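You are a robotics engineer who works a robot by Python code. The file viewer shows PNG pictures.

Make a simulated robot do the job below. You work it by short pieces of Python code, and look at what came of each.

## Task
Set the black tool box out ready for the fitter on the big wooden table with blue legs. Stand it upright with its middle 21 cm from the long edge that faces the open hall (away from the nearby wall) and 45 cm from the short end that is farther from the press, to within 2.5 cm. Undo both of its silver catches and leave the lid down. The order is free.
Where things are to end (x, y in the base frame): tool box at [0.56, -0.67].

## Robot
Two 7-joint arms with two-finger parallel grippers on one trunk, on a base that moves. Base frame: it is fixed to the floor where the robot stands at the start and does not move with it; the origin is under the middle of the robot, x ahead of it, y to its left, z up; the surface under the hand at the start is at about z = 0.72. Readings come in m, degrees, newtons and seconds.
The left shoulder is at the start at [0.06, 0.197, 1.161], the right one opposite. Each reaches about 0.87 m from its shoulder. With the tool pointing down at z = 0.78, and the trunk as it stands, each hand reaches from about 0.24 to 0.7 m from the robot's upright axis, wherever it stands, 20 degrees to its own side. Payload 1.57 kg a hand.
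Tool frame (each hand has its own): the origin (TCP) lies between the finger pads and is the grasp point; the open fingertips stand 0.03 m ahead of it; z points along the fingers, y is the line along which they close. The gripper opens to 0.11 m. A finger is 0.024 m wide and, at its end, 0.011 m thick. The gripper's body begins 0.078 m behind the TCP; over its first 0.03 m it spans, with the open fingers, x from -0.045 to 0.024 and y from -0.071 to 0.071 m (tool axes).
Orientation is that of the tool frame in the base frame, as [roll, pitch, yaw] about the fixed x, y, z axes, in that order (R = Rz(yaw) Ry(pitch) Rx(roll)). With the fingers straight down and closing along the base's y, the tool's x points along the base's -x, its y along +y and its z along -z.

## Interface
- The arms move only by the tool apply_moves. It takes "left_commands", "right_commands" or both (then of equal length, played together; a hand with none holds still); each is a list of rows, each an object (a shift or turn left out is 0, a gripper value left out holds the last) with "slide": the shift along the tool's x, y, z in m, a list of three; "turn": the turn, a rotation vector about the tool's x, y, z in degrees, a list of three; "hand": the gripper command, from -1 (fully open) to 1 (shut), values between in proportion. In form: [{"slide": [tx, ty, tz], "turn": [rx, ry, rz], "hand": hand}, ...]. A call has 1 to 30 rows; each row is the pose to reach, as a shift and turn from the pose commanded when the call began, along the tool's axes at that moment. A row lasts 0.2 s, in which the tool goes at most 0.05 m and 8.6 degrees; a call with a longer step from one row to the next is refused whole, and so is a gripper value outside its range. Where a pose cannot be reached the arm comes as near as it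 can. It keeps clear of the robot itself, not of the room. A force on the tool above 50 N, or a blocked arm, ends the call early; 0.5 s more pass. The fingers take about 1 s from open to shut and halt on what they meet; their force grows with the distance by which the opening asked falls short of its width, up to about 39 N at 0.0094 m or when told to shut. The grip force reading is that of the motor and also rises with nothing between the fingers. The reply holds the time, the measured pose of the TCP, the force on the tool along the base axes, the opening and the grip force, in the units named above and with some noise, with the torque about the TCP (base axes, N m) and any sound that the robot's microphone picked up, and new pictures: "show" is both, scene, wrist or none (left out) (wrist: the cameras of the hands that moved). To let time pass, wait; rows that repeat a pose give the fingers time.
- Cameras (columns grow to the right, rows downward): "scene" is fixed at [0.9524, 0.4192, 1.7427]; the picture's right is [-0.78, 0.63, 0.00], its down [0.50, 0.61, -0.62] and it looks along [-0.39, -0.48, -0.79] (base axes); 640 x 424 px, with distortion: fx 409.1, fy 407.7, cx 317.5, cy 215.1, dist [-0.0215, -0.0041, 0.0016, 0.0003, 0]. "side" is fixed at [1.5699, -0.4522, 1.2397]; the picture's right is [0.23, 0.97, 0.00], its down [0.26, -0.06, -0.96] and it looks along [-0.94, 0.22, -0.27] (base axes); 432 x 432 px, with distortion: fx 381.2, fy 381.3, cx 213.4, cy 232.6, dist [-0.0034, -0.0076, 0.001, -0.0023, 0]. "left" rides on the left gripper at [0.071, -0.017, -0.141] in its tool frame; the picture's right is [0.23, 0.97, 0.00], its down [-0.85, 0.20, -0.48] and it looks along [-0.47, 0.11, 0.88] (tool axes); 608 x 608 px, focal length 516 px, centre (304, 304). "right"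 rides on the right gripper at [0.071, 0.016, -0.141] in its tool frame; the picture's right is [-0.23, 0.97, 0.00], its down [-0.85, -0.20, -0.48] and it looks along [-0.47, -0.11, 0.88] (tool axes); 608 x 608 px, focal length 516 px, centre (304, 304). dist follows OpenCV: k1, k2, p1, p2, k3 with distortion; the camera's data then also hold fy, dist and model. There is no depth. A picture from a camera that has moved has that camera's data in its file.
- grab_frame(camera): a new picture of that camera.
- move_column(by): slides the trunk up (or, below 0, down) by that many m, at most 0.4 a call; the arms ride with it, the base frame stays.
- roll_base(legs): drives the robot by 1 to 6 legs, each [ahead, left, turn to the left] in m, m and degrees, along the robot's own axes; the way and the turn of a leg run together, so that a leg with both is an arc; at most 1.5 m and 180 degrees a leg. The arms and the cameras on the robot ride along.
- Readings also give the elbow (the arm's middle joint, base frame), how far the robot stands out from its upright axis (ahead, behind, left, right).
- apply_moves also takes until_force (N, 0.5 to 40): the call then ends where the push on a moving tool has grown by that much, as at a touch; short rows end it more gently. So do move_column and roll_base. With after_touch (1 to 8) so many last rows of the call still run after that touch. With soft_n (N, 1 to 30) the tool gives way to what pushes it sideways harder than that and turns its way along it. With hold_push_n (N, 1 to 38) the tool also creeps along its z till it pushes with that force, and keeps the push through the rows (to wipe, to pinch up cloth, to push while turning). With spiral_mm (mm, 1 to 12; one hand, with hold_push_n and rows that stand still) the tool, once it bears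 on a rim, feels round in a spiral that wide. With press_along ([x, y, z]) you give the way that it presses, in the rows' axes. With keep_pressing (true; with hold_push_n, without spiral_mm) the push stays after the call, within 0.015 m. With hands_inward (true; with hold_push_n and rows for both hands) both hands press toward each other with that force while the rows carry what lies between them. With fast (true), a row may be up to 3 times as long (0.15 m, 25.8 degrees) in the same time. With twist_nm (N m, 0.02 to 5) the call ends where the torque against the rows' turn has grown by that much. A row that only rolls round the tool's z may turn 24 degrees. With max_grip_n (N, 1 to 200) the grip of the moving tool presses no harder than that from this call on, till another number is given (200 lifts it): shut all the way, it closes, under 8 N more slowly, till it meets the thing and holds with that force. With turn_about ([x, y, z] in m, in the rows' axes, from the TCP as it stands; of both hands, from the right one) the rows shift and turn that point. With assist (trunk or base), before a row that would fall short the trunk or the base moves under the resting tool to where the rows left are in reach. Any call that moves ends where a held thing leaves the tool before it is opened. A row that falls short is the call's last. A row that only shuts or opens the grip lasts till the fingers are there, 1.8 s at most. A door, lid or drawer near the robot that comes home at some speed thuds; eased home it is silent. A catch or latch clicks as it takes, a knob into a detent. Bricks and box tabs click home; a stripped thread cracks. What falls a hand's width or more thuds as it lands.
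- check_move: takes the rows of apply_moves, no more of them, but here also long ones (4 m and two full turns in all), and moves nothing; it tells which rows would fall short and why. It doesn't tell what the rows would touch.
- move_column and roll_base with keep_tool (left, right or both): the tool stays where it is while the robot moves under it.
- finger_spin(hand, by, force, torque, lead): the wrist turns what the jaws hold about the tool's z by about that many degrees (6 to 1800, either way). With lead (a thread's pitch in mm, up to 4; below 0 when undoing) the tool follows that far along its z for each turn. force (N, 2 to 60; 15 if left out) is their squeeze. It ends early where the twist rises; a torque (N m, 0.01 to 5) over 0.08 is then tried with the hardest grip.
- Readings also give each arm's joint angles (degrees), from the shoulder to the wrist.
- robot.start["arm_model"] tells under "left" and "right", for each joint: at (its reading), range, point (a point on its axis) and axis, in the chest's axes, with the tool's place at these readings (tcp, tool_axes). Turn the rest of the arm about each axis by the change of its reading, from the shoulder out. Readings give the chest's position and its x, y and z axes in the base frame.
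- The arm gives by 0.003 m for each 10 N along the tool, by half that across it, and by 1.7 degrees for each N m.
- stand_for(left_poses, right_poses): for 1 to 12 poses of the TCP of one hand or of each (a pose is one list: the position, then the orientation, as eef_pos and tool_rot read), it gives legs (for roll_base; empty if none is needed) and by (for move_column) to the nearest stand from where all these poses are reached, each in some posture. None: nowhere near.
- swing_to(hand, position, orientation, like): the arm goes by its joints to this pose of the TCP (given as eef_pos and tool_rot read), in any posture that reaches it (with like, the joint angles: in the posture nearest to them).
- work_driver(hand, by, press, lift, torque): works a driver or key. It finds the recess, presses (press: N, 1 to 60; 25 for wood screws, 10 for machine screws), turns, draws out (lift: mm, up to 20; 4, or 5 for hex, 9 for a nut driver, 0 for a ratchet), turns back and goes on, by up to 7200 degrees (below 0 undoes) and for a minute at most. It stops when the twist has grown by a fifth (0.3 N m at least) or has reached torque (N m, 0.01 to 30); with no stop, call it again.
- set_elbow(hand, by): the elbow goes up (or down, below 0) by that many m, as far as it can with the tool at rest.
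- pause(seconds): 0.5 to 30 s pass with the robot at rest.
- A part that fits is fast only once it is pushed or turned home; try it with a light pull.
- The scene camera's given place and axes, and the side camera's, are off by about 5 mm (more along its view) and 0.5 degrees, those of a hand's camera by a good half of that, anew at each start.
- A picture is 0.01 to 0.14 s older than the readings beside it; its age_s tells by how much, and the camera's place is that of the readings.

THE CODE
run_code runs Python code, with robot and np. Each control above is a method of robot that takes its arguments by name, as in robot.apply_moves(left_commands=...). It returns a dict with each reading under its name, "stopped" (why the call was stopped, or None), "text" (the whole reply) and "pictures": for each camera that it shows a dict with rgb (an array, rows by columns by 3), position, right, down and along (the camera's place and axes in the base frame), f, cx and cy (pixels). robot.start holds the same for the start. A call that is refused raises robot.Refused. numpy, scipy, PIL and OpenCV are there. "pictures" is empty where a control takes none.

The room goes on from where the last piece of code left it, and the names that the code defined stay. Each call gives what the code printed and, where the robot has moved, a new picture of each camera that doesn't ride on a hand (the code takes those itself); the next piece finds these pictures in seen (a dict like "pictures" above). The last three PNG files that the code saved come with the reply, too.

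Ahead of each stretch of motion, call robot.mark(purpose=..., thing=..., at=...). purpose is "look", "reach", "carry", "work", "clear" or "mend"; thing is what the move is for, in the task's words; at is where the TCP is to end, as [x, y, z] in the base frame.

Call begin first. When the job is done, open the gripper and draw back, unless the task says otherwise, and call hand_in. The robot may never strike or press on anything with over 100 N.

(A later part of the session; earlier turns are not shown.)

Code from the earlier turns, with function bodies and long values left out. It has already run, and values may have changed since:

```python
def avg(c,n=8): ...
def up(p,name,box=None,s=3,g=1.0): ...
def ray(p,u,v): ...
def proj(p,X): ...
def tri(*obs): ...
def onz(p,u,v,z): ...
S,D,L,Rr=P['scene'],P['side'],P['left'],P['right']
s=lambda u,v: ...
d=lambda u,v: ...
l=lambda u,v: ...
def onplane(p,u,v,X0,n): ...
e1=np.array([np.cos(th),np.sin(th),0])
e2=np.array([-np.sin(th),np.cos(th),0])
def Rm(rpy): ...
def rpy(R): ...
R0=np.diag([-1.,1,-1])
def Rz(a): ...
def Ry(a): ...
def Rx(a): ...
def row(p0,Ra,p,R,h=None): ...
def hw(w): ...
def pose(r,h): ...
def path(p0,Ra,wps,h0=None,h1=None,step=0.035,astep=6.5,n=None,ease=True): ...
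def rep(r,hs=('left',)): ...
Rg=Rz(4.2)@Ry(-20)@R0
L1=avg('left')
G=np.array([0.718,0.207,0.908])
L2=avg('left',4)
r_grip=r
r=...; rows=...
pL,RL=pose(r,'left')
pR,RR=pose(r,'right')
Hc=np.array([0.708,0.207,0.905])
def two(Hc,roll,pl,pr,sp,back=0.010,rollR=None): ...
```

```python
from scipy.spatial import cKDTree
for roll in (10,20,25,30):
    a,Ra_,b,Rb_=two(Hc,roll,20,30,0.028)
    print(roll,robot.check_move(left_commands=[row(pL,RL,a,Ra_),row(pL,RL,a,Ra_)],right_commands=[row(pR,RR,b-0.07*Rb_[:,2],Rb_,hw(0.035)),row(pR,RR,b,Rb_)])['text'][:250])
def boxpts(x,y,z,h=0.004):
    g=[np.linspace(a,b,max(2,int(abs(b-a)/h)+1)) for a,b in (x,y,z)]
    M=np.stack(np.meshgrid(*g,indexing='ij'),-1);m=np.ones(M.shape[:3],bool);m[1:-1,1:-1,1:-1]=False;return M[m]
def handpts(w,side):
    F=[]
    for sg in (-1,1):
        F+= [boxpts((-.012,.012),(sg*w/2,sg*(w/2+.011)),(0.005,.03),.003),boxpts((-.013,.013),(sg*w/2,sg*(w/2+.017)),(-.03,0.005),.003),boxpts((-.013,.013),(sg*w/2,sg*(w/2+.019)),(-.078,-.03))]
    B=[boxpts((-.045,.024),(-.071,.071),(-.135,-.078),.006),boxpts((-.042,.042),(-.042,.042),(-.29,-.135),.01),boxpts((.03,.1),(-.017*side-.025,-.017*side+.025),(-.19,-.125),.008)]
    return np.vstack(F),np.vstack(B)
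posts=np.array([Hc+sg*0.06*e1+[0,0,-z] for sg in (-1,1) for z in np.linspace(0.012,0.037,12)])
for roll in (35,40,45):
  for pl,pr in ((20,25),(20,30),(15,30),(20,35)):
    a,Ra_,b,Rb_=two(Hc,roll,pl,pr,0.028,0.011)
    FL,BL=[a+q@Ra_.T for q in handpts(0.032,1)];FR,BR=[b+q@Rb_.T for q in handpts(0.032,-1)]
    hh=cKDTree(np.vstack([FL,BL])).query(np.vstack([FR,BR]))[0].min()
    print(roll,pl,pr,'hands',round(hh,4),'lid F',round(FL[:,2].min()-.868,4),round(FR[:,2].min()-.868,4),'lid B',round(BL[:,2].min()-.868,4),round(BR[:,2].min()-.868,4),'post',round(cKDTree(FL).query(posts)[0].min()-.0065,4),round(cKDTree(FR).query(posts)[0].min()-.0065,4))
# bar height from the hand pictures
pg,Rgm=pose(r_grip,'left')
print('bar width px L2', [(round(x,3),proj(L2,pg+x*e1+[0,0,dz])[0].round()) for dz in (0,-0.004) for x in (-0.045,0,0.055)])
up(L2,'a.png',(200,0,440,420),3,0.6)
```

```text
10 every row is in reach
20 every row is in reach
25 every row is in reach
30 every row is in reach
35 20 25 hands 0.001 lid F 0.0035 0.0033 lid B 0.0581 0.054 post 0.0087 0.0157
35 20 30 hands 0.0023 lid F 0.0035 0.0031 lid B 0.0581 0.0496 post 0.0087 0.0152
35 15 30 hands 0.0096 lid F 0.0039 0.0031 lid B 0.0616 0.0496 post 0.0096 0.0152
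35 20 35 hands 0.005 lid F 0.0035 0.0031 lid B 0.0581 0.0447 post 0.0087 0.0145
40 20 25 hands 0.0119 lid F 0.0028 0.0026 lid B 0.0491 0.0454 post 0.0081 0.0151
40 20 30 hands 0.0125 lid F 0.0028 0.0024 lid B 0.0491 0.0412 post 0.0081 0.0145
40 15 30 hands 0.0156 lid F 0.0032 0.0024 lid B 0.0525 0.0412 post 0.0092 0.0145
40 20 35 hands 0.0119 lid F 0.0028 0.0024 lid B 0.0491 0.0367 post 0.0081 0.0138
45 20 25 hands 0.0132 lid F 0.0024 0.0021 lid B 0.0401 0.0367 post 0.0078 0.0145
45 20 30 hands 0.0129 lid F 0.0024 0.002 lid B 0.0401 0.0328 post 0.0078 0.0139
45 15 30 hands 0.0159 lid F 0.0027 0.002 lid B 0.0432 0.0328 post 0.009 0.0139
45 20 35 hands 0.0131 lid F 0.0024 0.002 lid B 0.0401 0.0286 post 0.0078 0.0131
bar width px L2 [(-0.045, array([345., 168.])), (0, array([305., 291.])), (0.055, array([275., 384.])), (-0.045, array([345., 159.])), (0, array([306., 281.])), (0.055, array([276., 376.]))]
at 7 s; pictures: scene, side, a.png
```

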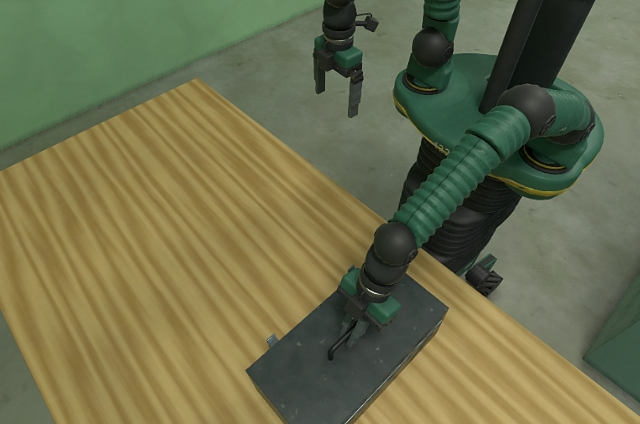

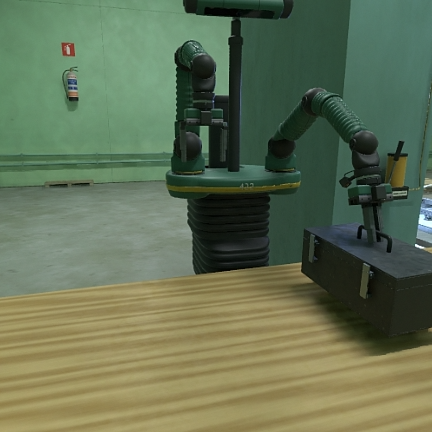

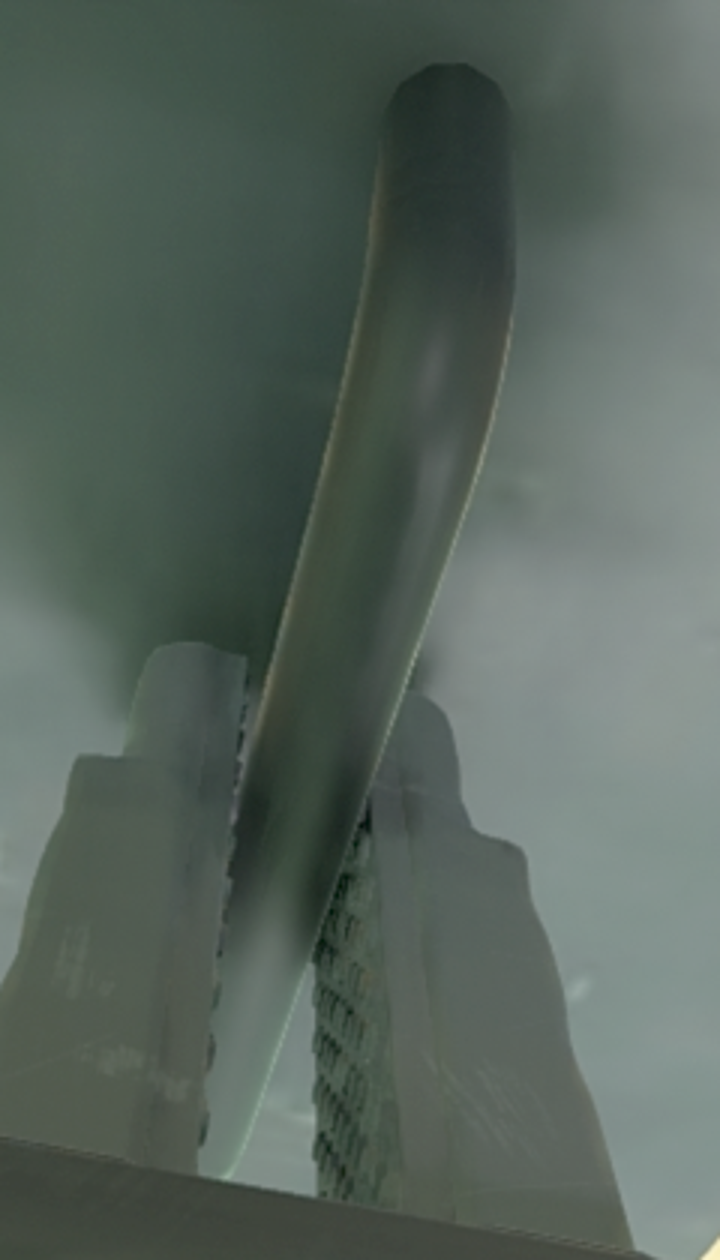

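```python
S1=avg('scene');D1=avg('side')
up(S1,'a.png',(220,240,460,424),5);up(D1,'b.png',(292,210,432,350),8,0.6)
R1=avg('right');up(R1,'c.png',None,1,0.7)
q=robot.grab_frame(camera='left');rep(q)
```

```text
Traceback (most recent call last):
  File "code10", line 5, in <module>
    q=robot.grab_frame(camera='left');rep(q)
                                      ~~~^^^
  File "code5", line 16, in rep
    print('stopped',r['stopped'],'t',r['time'],'base',r['robot x, y, heading'],'chest',r['chest position'])
                                     ~^^^^^^^^
KeyError: 'time'
at 7 s; pictures: a.png, b.png, c.png
```

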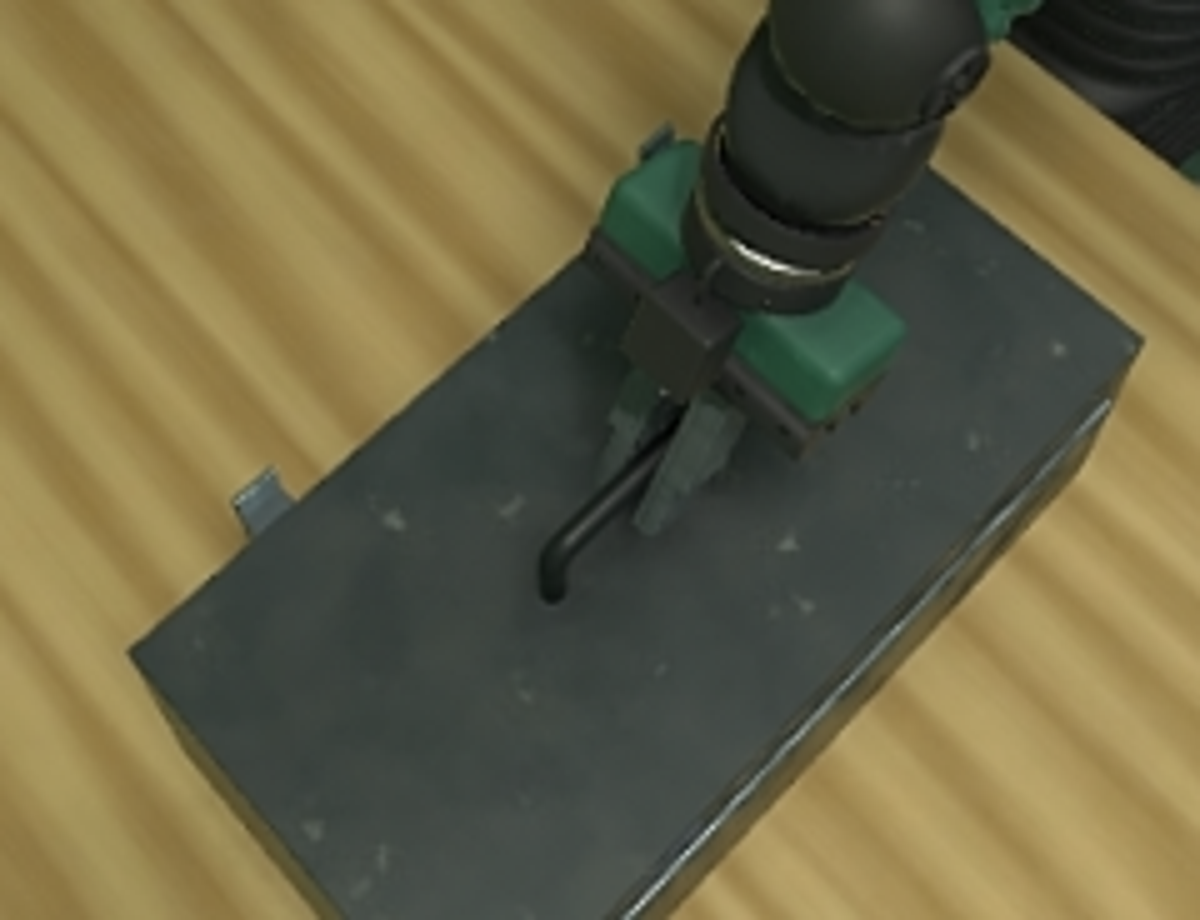

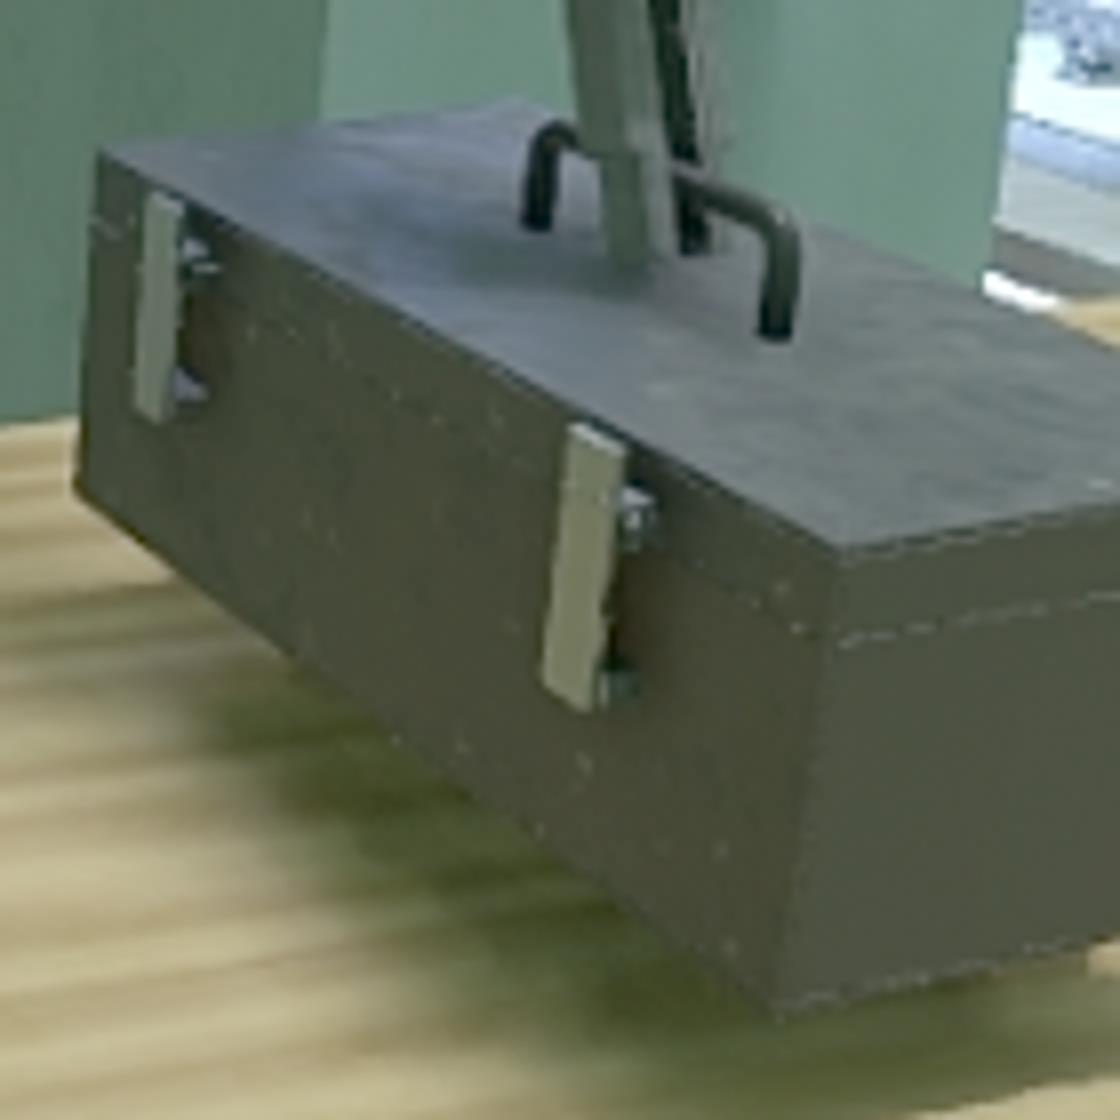

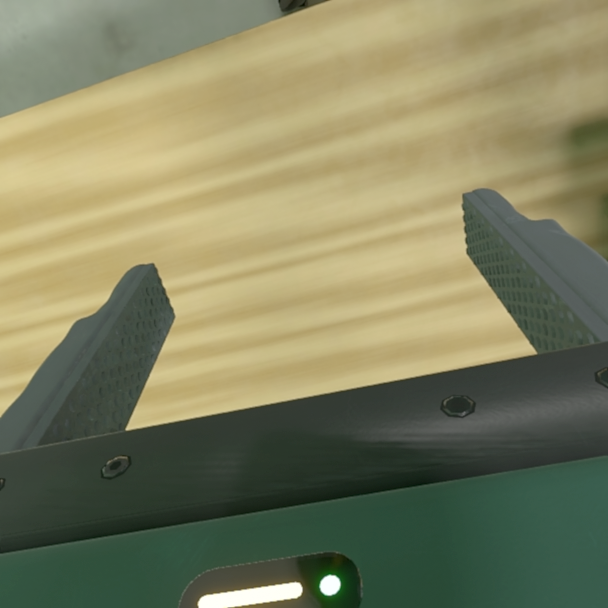

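```python
robot.mark(purpose='carry',thing='tool box',at=[0.56,-0.67,0.908])
def rel(R,ds,h=None): return [row(np.zeros(3),R,np.array(x,float),R,h) for x in ds]
r=robot.apply_moves(left_commands=rel(Rg,[[-0.008,-0.012,-0.014],[-0.022,-0.034,-0.033],[-0.03,-0.045,-0.043]]));rep(r)
if r['stopped'] is None and r['left_ft_force'][2]<-20:
    r=robot.apply_moves(left_commands=rel(Rg,[[0,0,-0.0015*i] for i in range(1,14)]),until_force=9);rep(r)
```

```text
stopped None t 8.9 base [-0.0023, 0.0001, 0.2] chest [0.007, 0.0015, 1.1599]
left {'eef_pos': [0.6764, 0.1626, 0.9152], 'tool_rot': [-179.9, 20.1, -176.0], 'ft_force': [0.0, 0.2, -24.1], 'torque': [0.01, -0.05, -0.02], 'grip_width': 0.0116, 'grasp_force': 38.5, 'joint angles': [-6.1, 52.7, -2.6, 77.6, -2.0, 29.5, 10.5], 'elbow': [0.3292, 0.1697, 1.323]}
  > left joints allow a turn about the tool's z of: [220.0, -180.0]
stopped stopped in row 8 (left hand): the force on the tool changed by as much as was asked; the commanded pose now lies on the row's line, as far along as the tool got t 11.1 base [-0.0023, 0.0001, 0.2] chest [0.0061, 0.0013, 1.1592]
left {'eef_pos': [0.6776, 0.1623, 0.909], 'tool_rot': [-179.9, 20.0, -175.8], 'ft_force': [1.8, 0.3, -18.6], 'torque': [-0.06, 0.14, -0.03], 'grip_width': 0.0115, 'grasp_force': 39.4, 'joint angles': [-6.0, 53.8, -2.5, 76.6, -1.9, 29.6, 10.4], 'elbow': [0.3285, 0.1692, 1.3139]}
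  > left joints allow a turn about the tool's z of: [220.0, -180.0]
  > stopped in row 8 (left hand): the force on the tool changed by as much as was asked; the commanded pose now lies on the row's line, as far along as the tool got
at 11 s; pictures: scene, side
```

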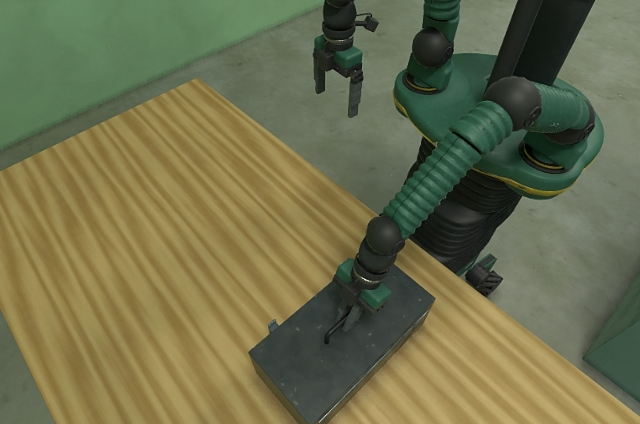

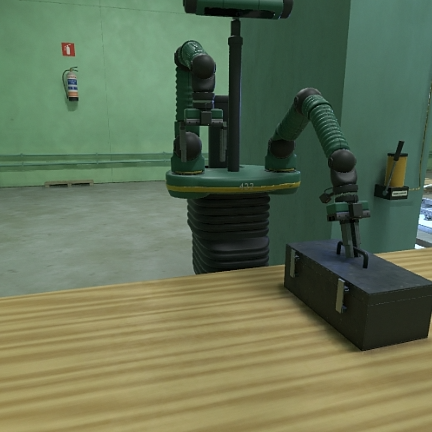

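```python
u=np.array([-0.35,-0.937,0])
r=robot.apply_moves(left_commands=rel(Rg,[u*x+[0,0,-0.003] for x in (0.002,0.01,0.025,0.042,0.06)]));rep(r)
L4=avg('left',4);up(L4,'a.png',None,1,0.7)
```

```text
stopped None t 12.4 base [-0.0023, 0.0001, 0.2] chest [0.0039, -0.0, 1.1596]
left {'eef_pos': [0.658, 0.1061, 0.9103], 'tool_rot': [180.0, 20.3, -175.9], 'ft_force': [2.6, 3.2, -6.8], 'torque': [0.11, -0.02, 0.06], 'grip_width': 0.0115, 'grasp_force': 39.5, 'joint angles': [-14.4, 52.1, -5.7, 80.8, -2.3, 27.5, 17.8], 'elbow': [0.3195, 0.1335, 1.3247]}
  > left joints allow a turn about the tool's z of: [230.0, -110.0]
at 12 s; pictures: scene, side, a.png
```

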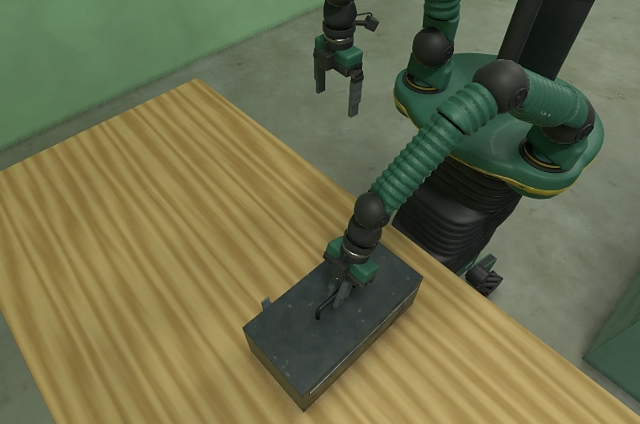

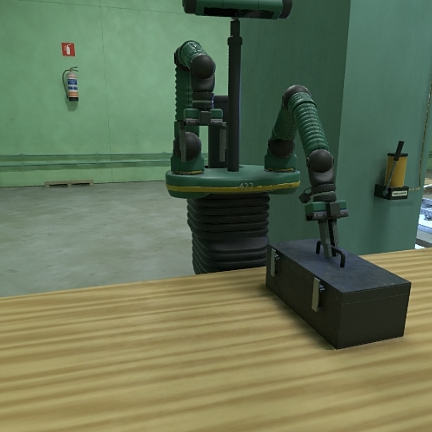

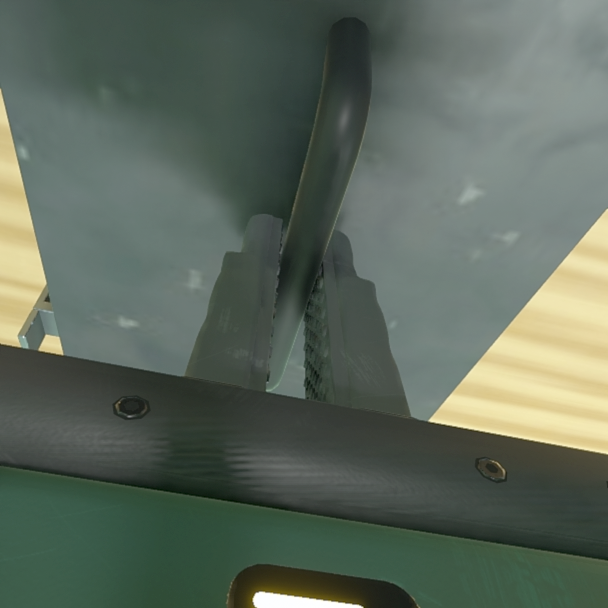

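```python
print('wheel',onz(S,485,278,0.07),onz(S,470,290,0.05),onz(Rr,295,8,0.07))
print('edge by right cam',onz(Rr,0,119,0.72),onz(Rr,332,0,0.72),'left cam',onz(L,597,0,0.72))
pL,RL=pose(r,'left');pR,RR=pose(r,'right')
GO=np.array([0.56,-0.67,0])
for xb,yb in ((0.0,-0.68),(0.035,-0.68),(0.045,-0.66)):
    o=np.array([xb,yb,0])
    for pit in (0,10):
        Rc=Rz(4.2)@Ry(-pit)@R0
        ps=[GO+sg*0.12*e1-out*e2+[0,0,z]-o for sg in (1,-1) for out,z in ((0.167,0.94),(0.167,0.888),(0.235,0.83))]
        print(xb,yb,pit,robot.check_move(right_commands=[row(pR,RR,p,Rc) for p in ps])['text'][:200])
```

```text
wheel [-0.2471  0.1816  0.07  ] [-0.1554  0.1735  0.05  ] [ 0.3001 -0.2007  0.07  ]
edge by right cam [ 0.3441 -0.5258  0.72  ] [ 0.3175 -0.1577  0.72  ] left cam [0.2728 0.3904 0.72  ]
0.0 -0.68 0 right hand would fall short: row 1, 2, 3 (row 1: the arm is stretched; short by 0.012 m and 0.0 degrees; another posture of the arm reaches the last pose; with assist the robot looks for a place from 
0.0 -0.68 10 every row is in reach
0.035 -0.68 0 every row is in reach
0.035 -0.68 10 every row is in reach
0.045 -0.66 0 every row is in reach
0.045 -0.66 10 every row is in reach
at 12 s; pictures: scene, side
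```

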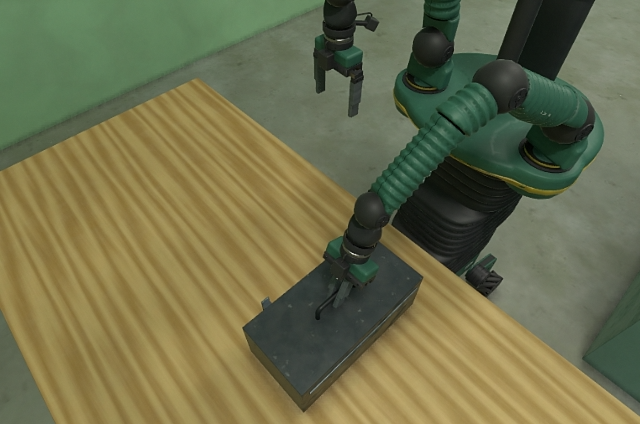

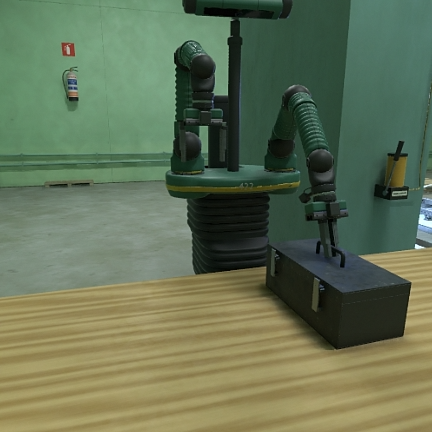

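```python
robot.mark(purpose='carry',thing='tool box',at=[0.562,-0.67,0.908])
r=robot.roll_base(legs=[[0.036,-0.68,0]]);rep(r,('left','right'))
L5=avg('left',4);up(L5,'a.png',None,1,0.7)
R2=avg('right',6);up(R2,'b.png',None,2,0.7)
```

```text
stopped None t 16.2 base [0.031, -0.6773, -0.4] chest [0.0362, -0.6754, 1.1595]
left {'eef_pos': [0.6897, -0.5759, 0.9106], 'tool_rot': [-179.9, 20.3, -176.2], 'ft_force': [1.7, -2.0, -5.6], 'torque': [0.0, -0.04, 0.11], 'grip_width': 0.0115, 'grasp_force': 39.4, 'joint angles': [-14.4, 52.1, -5.5, 80.7, -2.2, 27.6, 17.8], 'elbow': [0.3502, -0.5437, 1.3229]}
right {'eef_pos': [0.4331, -0.8819, 1.1588], 'tool_rot': [-179.9, -0.1, 179.6], 'ft_force': [-0.3, 0.7, 0.6], 'torque': [-0.02, 0.03, -0.01], 'grip_width': 0.1102, 'grasp_force': 0.1, 'joint angles': [0.1, -0.4, -0.9, 109.4, -0.1, 70.9, -1.0], 'elbow': [0.1214, -0.8736, 1.4748]}
at 16 s; pictures: scene, side, a.png, b.png
```

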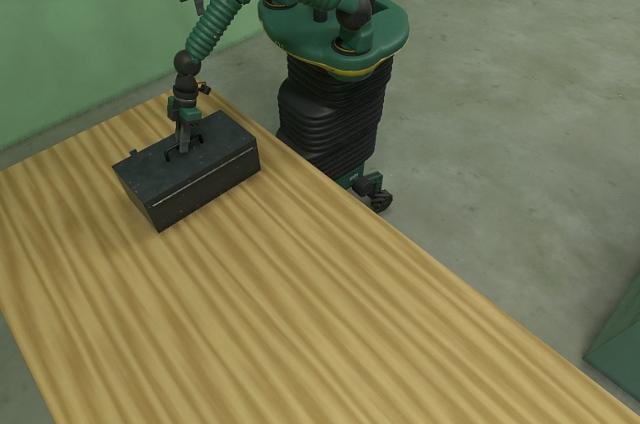

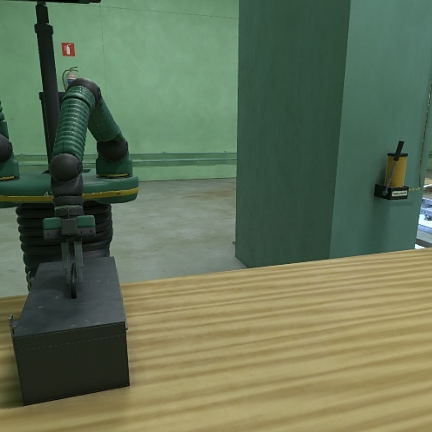

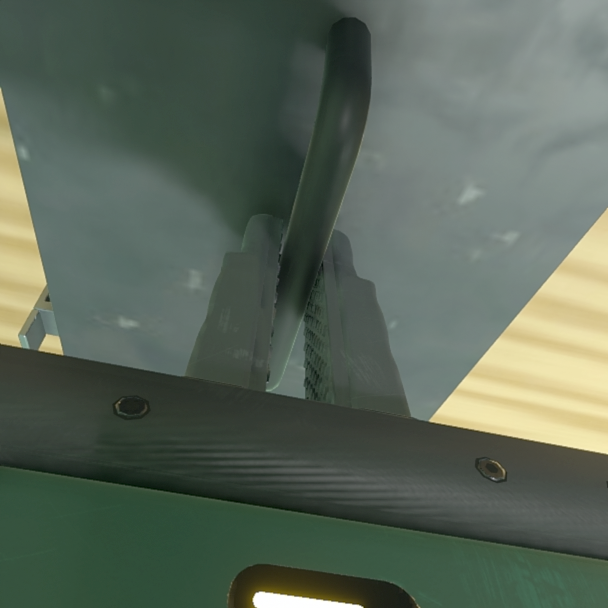

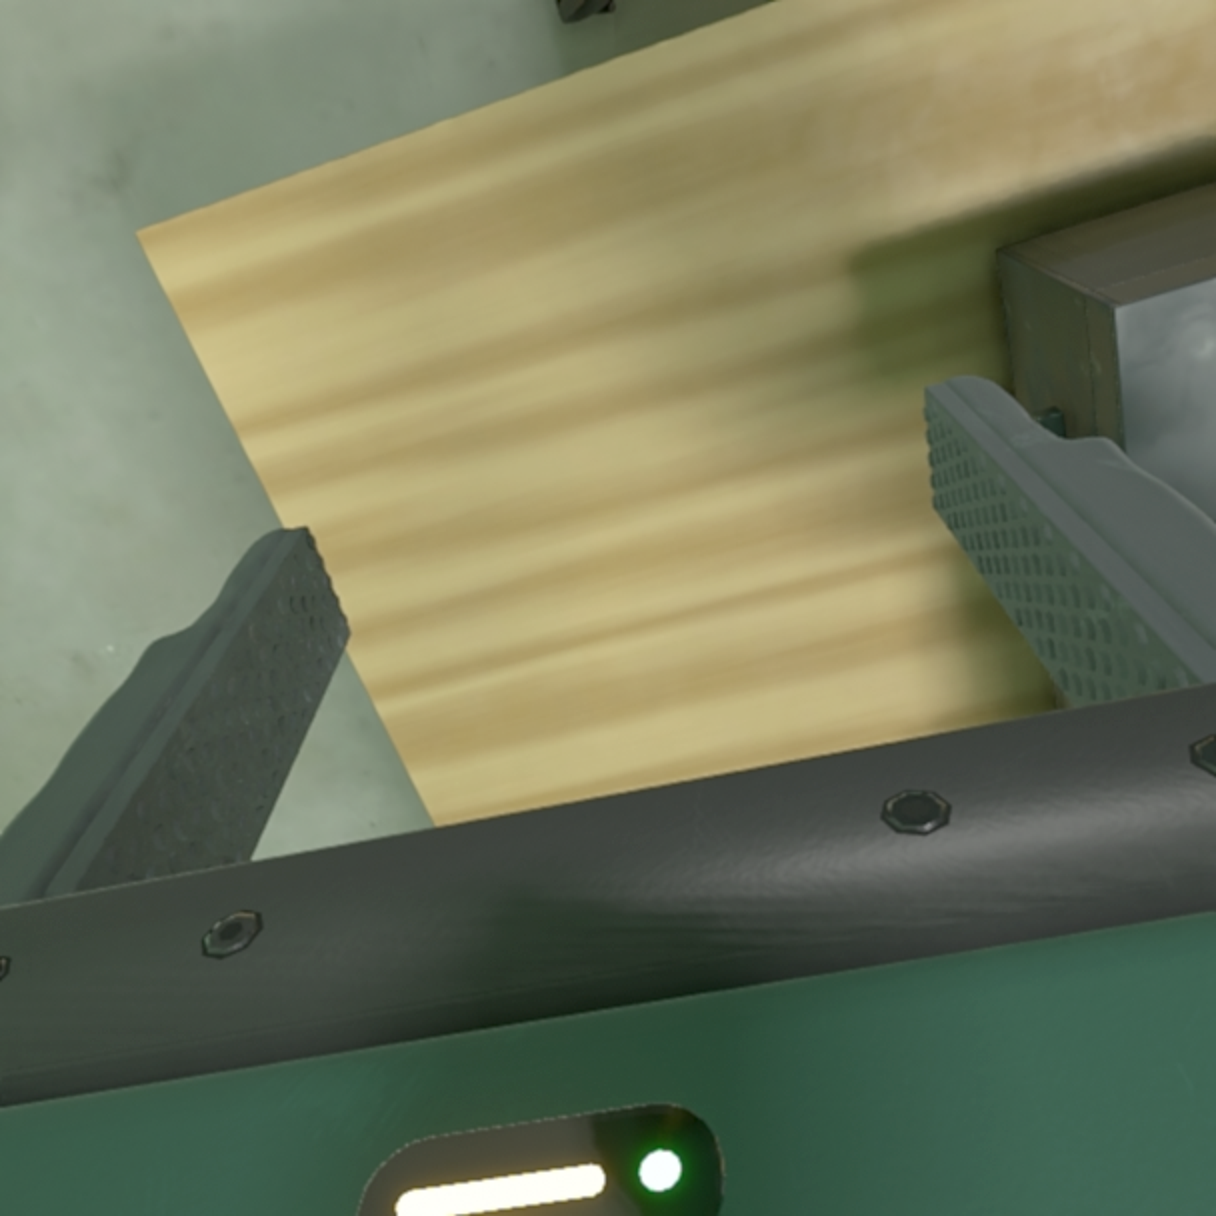

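```python
C0=onz(R2,137/2,233/2,0.72);C1=onz(R2,778/2,0,0.72);C2=onz(R2,438/2,826/2,0.72)
print(C0,C1,C2,'angles',np.degrees(np.arctan2(-(C1-C0)[0],(C1-C0)[1])),np.degrees(np.arctan2((C2-C0)[1],(C2-C0)[0])))
print('goal by edges',C0+0.21*e1+0.45*e2)
Ab=onz(R2,1000/2,250/2,0.72);At=onz(R2,1116/2,307/2,0.869);print(Ab,At,'box mid',Ab+0.199*e1+0.099*e2,At+0.199*e1+0.099*e2)
pL,RL=pose(r,'left');pR,RR=pose(r,'right');print(pL)
print('tips',proj(R2,[pR+RR@np.array([a,b*0.0551,0.03]) for a in (0.012,-0.012) for b in (-1,1)])*2)
S2=avg('scene');up(S2,'a.png',(100,60,280,240),6,0.6)
```

```text
[ 0.387  -1.1321  0.72  ] [ 0.3609 -0.7827  0.72  ] [ 0.8123 -1.102   0.72  ] angles 4.27203100563029 4.048276822341408
goal by edges [ 0.56347885 -0.66792846  0.72      ]
[ 0.5034 -0.6852  0.72  ] [ 0.5006 -0.6869  0.869 ] box mid [ 0.694615   -0.57189147  0.72      ] [ 0.691815   -0.57359147  0.869     ]
[ 0.6897 -0.5759  0.9106]
tips [[302.26230261 517.12317635]
 [920.8549647  379.84055765]
 [348.33551495 630.2366255 ]
 [932.45851574 508.63854461]]
at 16 s; pictures: a.png
```

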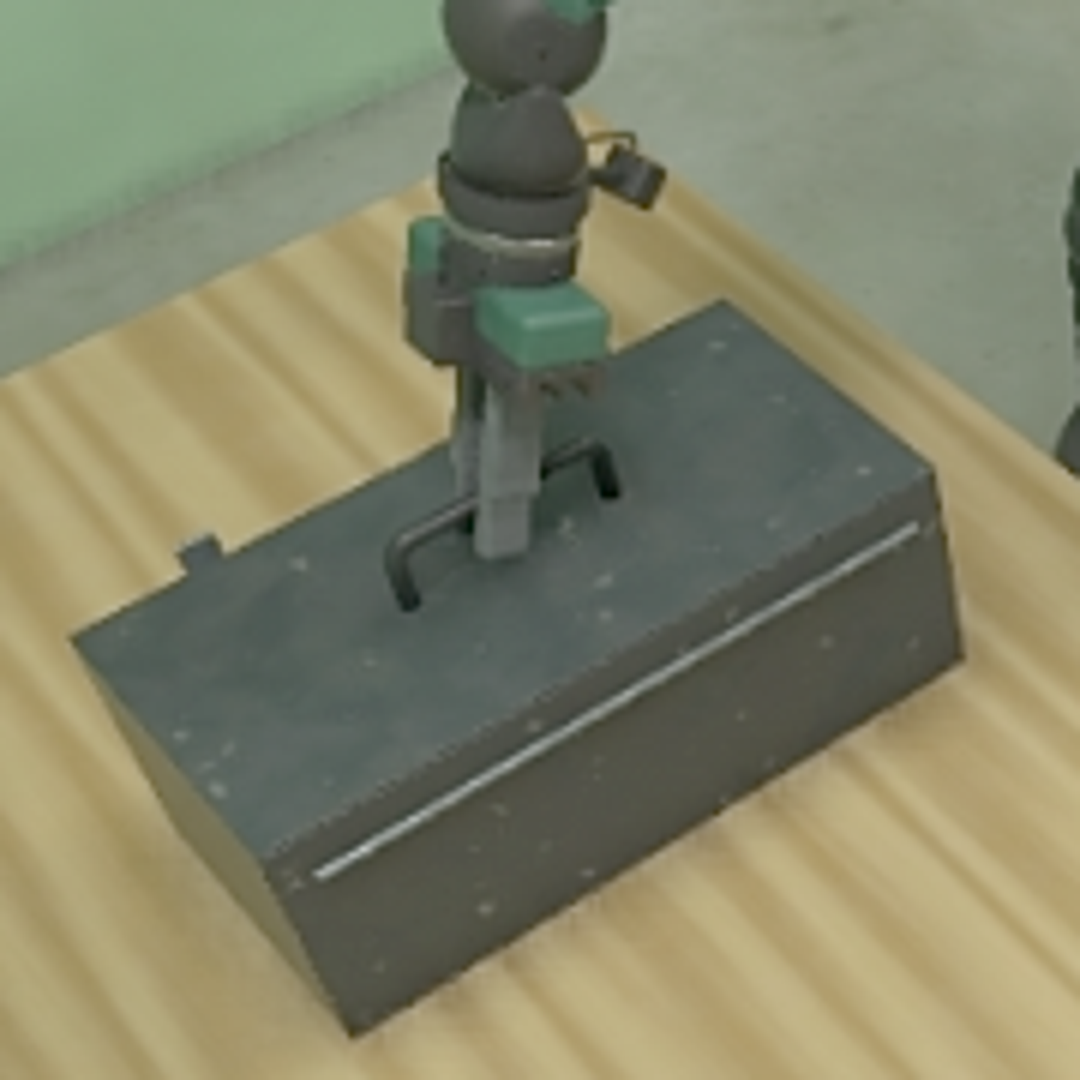

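```python
GO=np.array([0.562,-0.670,0])
Rc=Rz(4.2)@R0
hov=GO-0.12*e1-0.1675*e2+[0,0,0.925]
dL=np.array([GO[0]-pL[0],GO[1]-pL[1],0])
RLc=Rz(3.7)@Ry(-20)@R0
n=9
lrows=path(pL,RLc,[(pL+0.8*dL,Rg),(pL+dL+[0,0,-0.002],Rg)],n=n)
rrows=path(pR,RR,[(hov,Rc)],n=n)
print(robot.check_move(left_commands=lrows,right_commands=rrows)['text'])
robot.mark(purpose='carry',thing='tool box',at=[0.562,-0.67,0.908])
r=robot.apply_moves(left_commands=lrows,right_commands=rrows);rep(r,('left','right'));print(hov)
L6=avg('left',4);up(L6,'a.png',None,1,0.7)
R3=avg('right',6);up(R3,'b.png',None,2,0.7)
```

```text
every row is in reach
stopped None t 19.9 base [0.031, -0.6772, -0.4] chest [0.0363, -0.6746, 1.1604]
left {'eef_pos': [0.5634, -0.6699, 0.9112], 'tool_rot': [180.0, 20.5, -175.6], 'ft_force': [5.9, 2.2, -5.2], 'torque': [-0.02, 0.33, -0.02], 'grip_width': 0.0115, 'grasp_force': 38.6, 'joint angles': [-28.8, 39.8, -2.2, 106.2, -30.4, 18.7, 59.7], 'elbow': [0.2897, -0.5867, 1.3776]}
right {'eef_pos': [0.4505, -0.8477, 0.9288], 'tool_rot': [-180.0, -0.1, -175.9], 'ft_force': [0.7, 0.7, -0.2], 'torque': [-0.03, -0.03, -0.01], 'grip_width': 0.1102, 'grasp_force': 0.0, 'joint angles': [-3.7, 26.6, 1.1, 123.2, -1.1, 30.1, 1.1], 'elbow': [0.2633, -0.8639, 1.4238]}
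  > left joints allow a turn about the tool's z of: [260.0, 0.0]
  > right joints allow a turn about the tool's z of: [130.0, -230.0]
[ 0.45458966 -0.84583876  0.925     ]
at 20 s; pictures: scene, side, a.png, b.png
```

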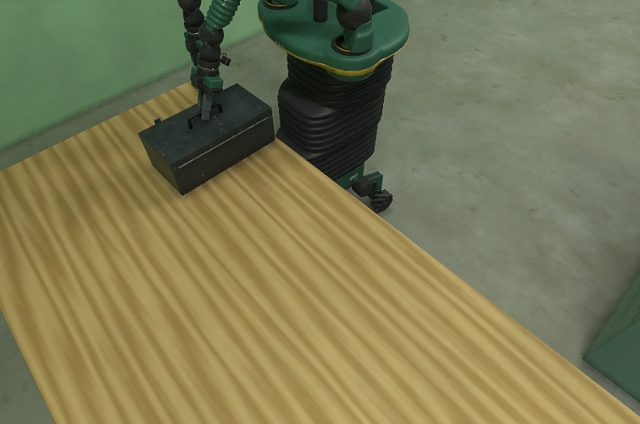

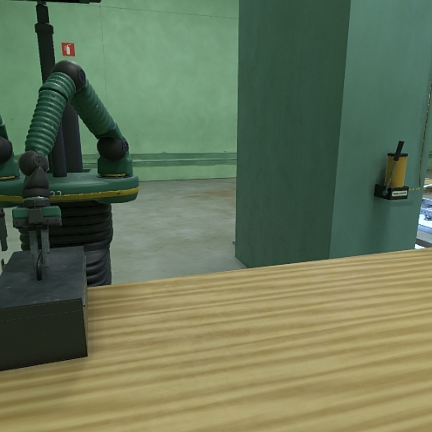

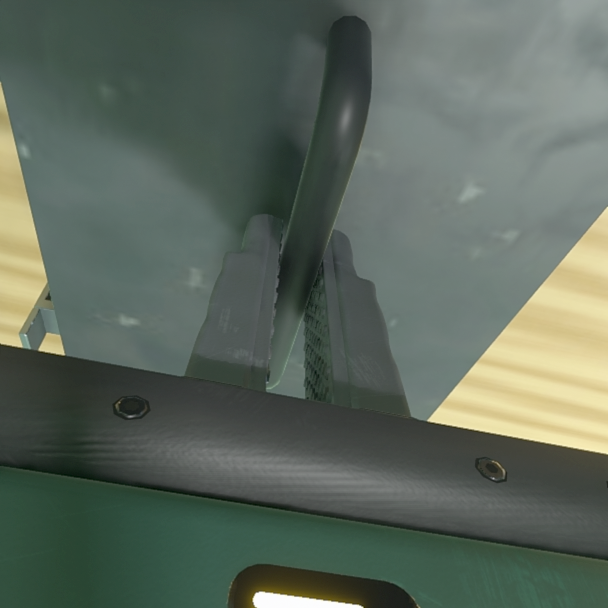

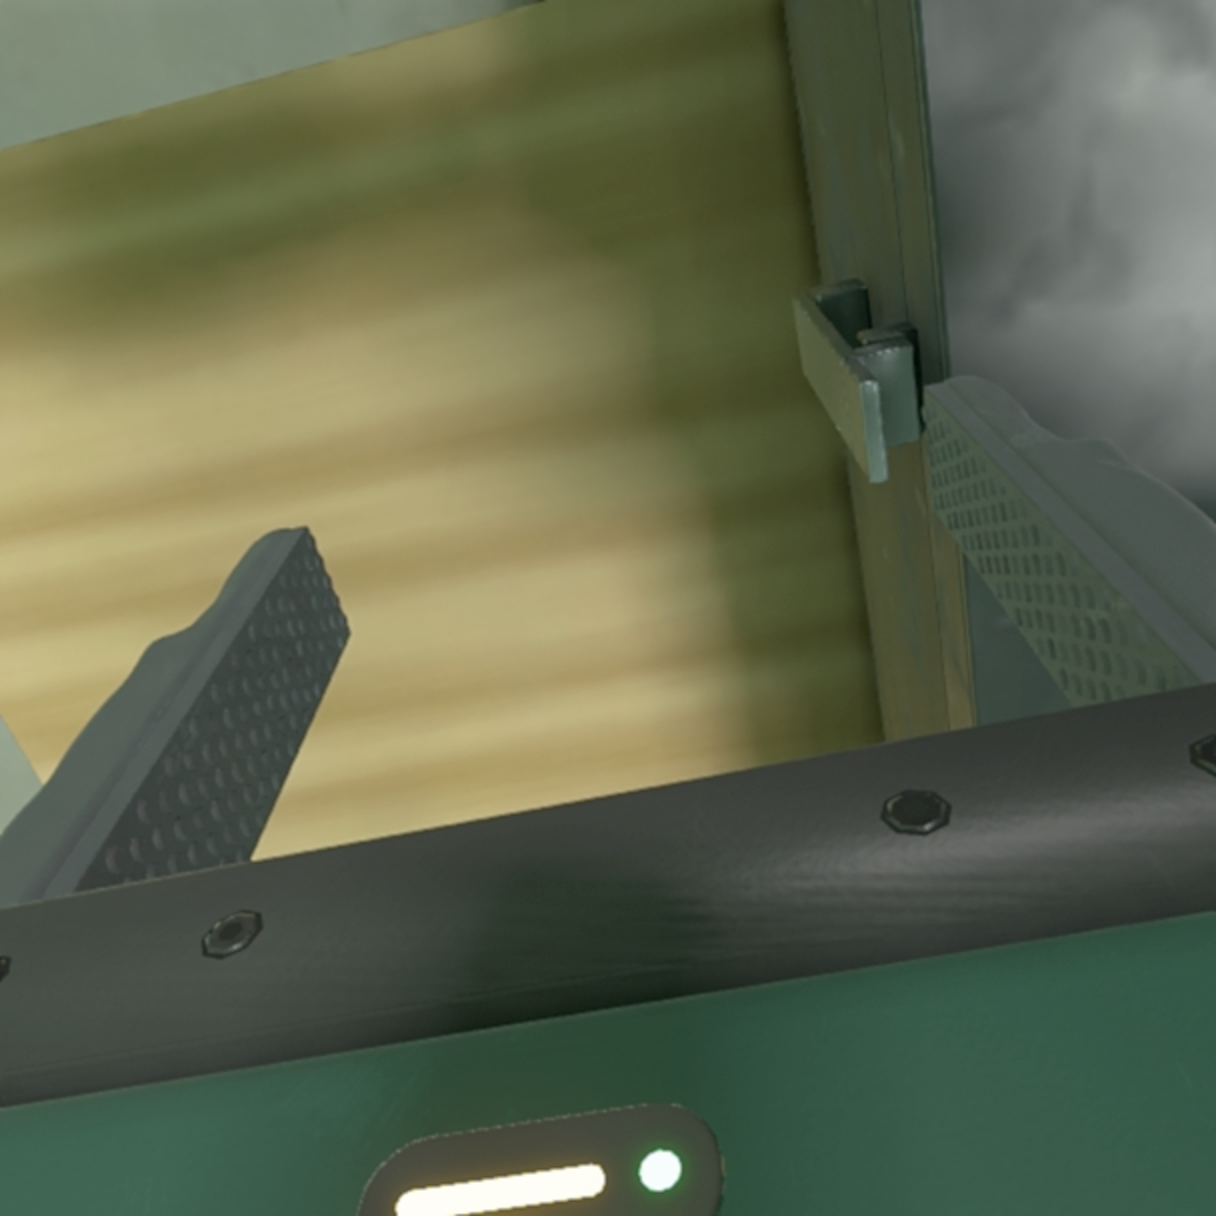

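```python
pR,RR=pose(r,'right');pL,RL=pose(r,'left')
print('cam',R3['position'],pR+RR@np.array([0.071,0.016,-0.141]))
def rr(p,u,v): return (p,(u-3)/2,(v-5)/2)
def loc(X): return np.array([(X-GO)@e1,(X-GO)@e2,X[2]]).round(4)
print('TCP',loc(pR),'pad',loc(pR+RR@np.array([0,0.0551,0.03])))
print('bottom edge',loc(onz(*rr(R3,783,0),0.72)),loc(onz(*rr(R3,885,740),0.72)))
for z in (0.868,0.87,0.872):
    print(z,'top edge',loc(onz(*rr(R3,920,0),z)),loc(onz(*rr(R3,977,722),z)))
for z in (0.873,0.876,0.879):
    print(z,'tab',[loc(onz(*rr(R3,*q),z)) for q in ((861,383),(878,380),(870,482),(888,478))])
print('table edge',loc(onz(*rr(R3,0,151),0.72)),loc(onz(*rr(R3,545,0),0.72)),loc(onz(*rr(R3,0,716),0.72)))
up(R3,'a.png',(385,125,495,255),9,0.6)
```

```text
cam [ 0.3792 -0.8349  1.0705] [ 0.37878331 -0.83679966  1.0699237 ]
TCP [-0.1242 -0.1691  0.9288] pad [-0.1242 -0.114   0.8988]
bottom edge [-0.1956 -0.0996  0.72  ] [ 0.0754 -0.0984  0.72  ]
0.868 top edge [-0.1899 -0.0989  0.868 ] [-0.0387 -0.0989  0.868 ]
0.87 top edge [-0.1899 -0.0994  0.87  ] [-0.0403 -0.0994  0.87  ]
0.872 top edge [-0.1899 -0.0999  0.872 ] [-0.0418 -0.0999  0.872 ]
0.873 tab [array([-0.1282, -0.117 ,  0.873 ]), array([-0.128 , -0.1137,  0.873 ]), array([-0.1073, -0.1177,  0.873 ]), array([-0.1073, -0.1139,  0.873 ])]
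0.876 tab [array([-0.1292, -0.1176,  0.876 ]), array([-0.129 , -0.1144,  0.876 ]), array([-0.1086, -0.1182,  0.876 ]), array([-0.1087, -0.1145,  0.876 ])]
0.879 tab [array([-0.1302, -0.1181,  0.879 ]), array([-0.1301, -0.1149,  0.879 ]), array([-0.11  , -0.1187,  0.879 ]), array([-0.1099, -0.1151,  0.879 ])]
table edge [-0.2113 -0.3427  0.72  ] [-0.2115 -0.1674  0.72  ] [-0.019  -0.4494  0.72  ]
at 20 s; pictures: a.png
```

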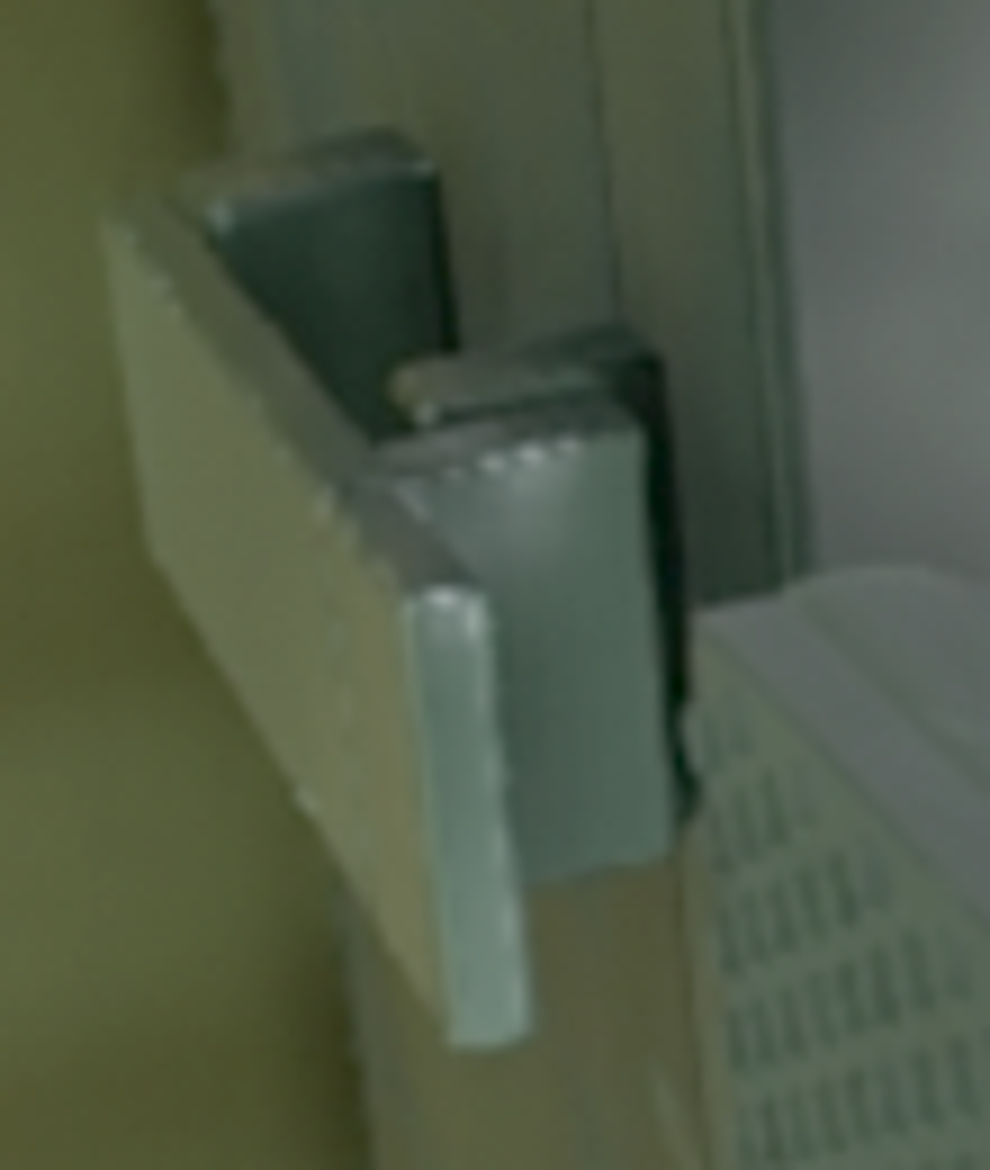

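```python
def camR(p): return np.array([p['right'],p['down'],p['along']]).T
def tcp_from(p,ref,h):
    p0,Ra=pose(robot.start,h)
    Rn=camR(p)@camR(ref).T@Ra
    U,_,Vt=np.linalg.svd(Rn);Rn=U@Vt
    return p['position']-Rn@(Ra.T@(ref['position']-p0)),Rn
pR,RR=tcp_from(R3,Rr,'right');print(loc(pR),rpy(RR))
def cp(sx,out,ztip): return GO+sx*e1-(0.099+out+0.0551)*e2+[0,0,ztip+0.03]
tgt=cp(-0.119,0.0132,0.865)
robot.mark(purpose='reach',thing='near silver catch',at=tgt.round(4).tolist())
rrows=[row(pR,Rc,cp(-0.119,0.0132,z),Rc) for z in (0.888,0.878,0.871,0.867,0.865)]
lrows=rel(Rg,[[0.001*k,0.0003*k,-0.002*k] for k in (0.3,0.6,0.9,1,1)])
r=robot.apply_moves(left_commands=lrows,right_commands=rrows,until_force=14);rep(r,('left','right'))
R4=avg('right',4);up(R4,'a.png',(340,110,560,300),5,0.6);print(loc(tcp_from(R4,Rr,'right')[0]),loc(tgt))
```

```text
[-0.1232 -0.1683  0.9293] [-179.84772688   -0.23804621 -175.85416035]
stopped None t 22.2 base [0.0309, -0.6772, -0.4] chest [0.0348, -0.6749, 1.1596]
left {'eef_pos': [0.5631, -0.6701, 0.9114], 'tool_rot': [180.0, 20.4, -175.6], 'ft_force': [0.3, 3.7, -2.2], 'torque': [0.05, -0.4, 0.11], 'grip_width': 0.0115, 'grasp_force': 39.3, 'joint angles': [-28.5, 40.0, -1.9, 105.9, -30.2, 19.0, 59.4], 'elbow': [0.2946, -0.5866, 1.3758]}
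right {'eef_pos': [0.4561, -0.8459, 0.894], 'tool_rot': [-180.0, 0.0, -175.9], 'ft_force': [0.6, 0.1, 0.2], 'torque': [0.06, -0.02, -0.01], 'grip_width': 0.1102, 'grasp_force': 0.0, 'joint angles': [-4.0, 33.0, 0.9, 121.7, -1.3, 25.2, 1.3], 'elbow': [0.2875, -0.8593, 1.403]}
  > left joints allow a turn about the tool's z of: [260.0, 0.0]
  > right joints allow a turn about the tool's z of: [130.0, -230.0]
[-0.1178 -0.1678  0.8934] [-0.119  -0.1673  0.895 ]
at 22 s; pictures: scene, side, a.png
```

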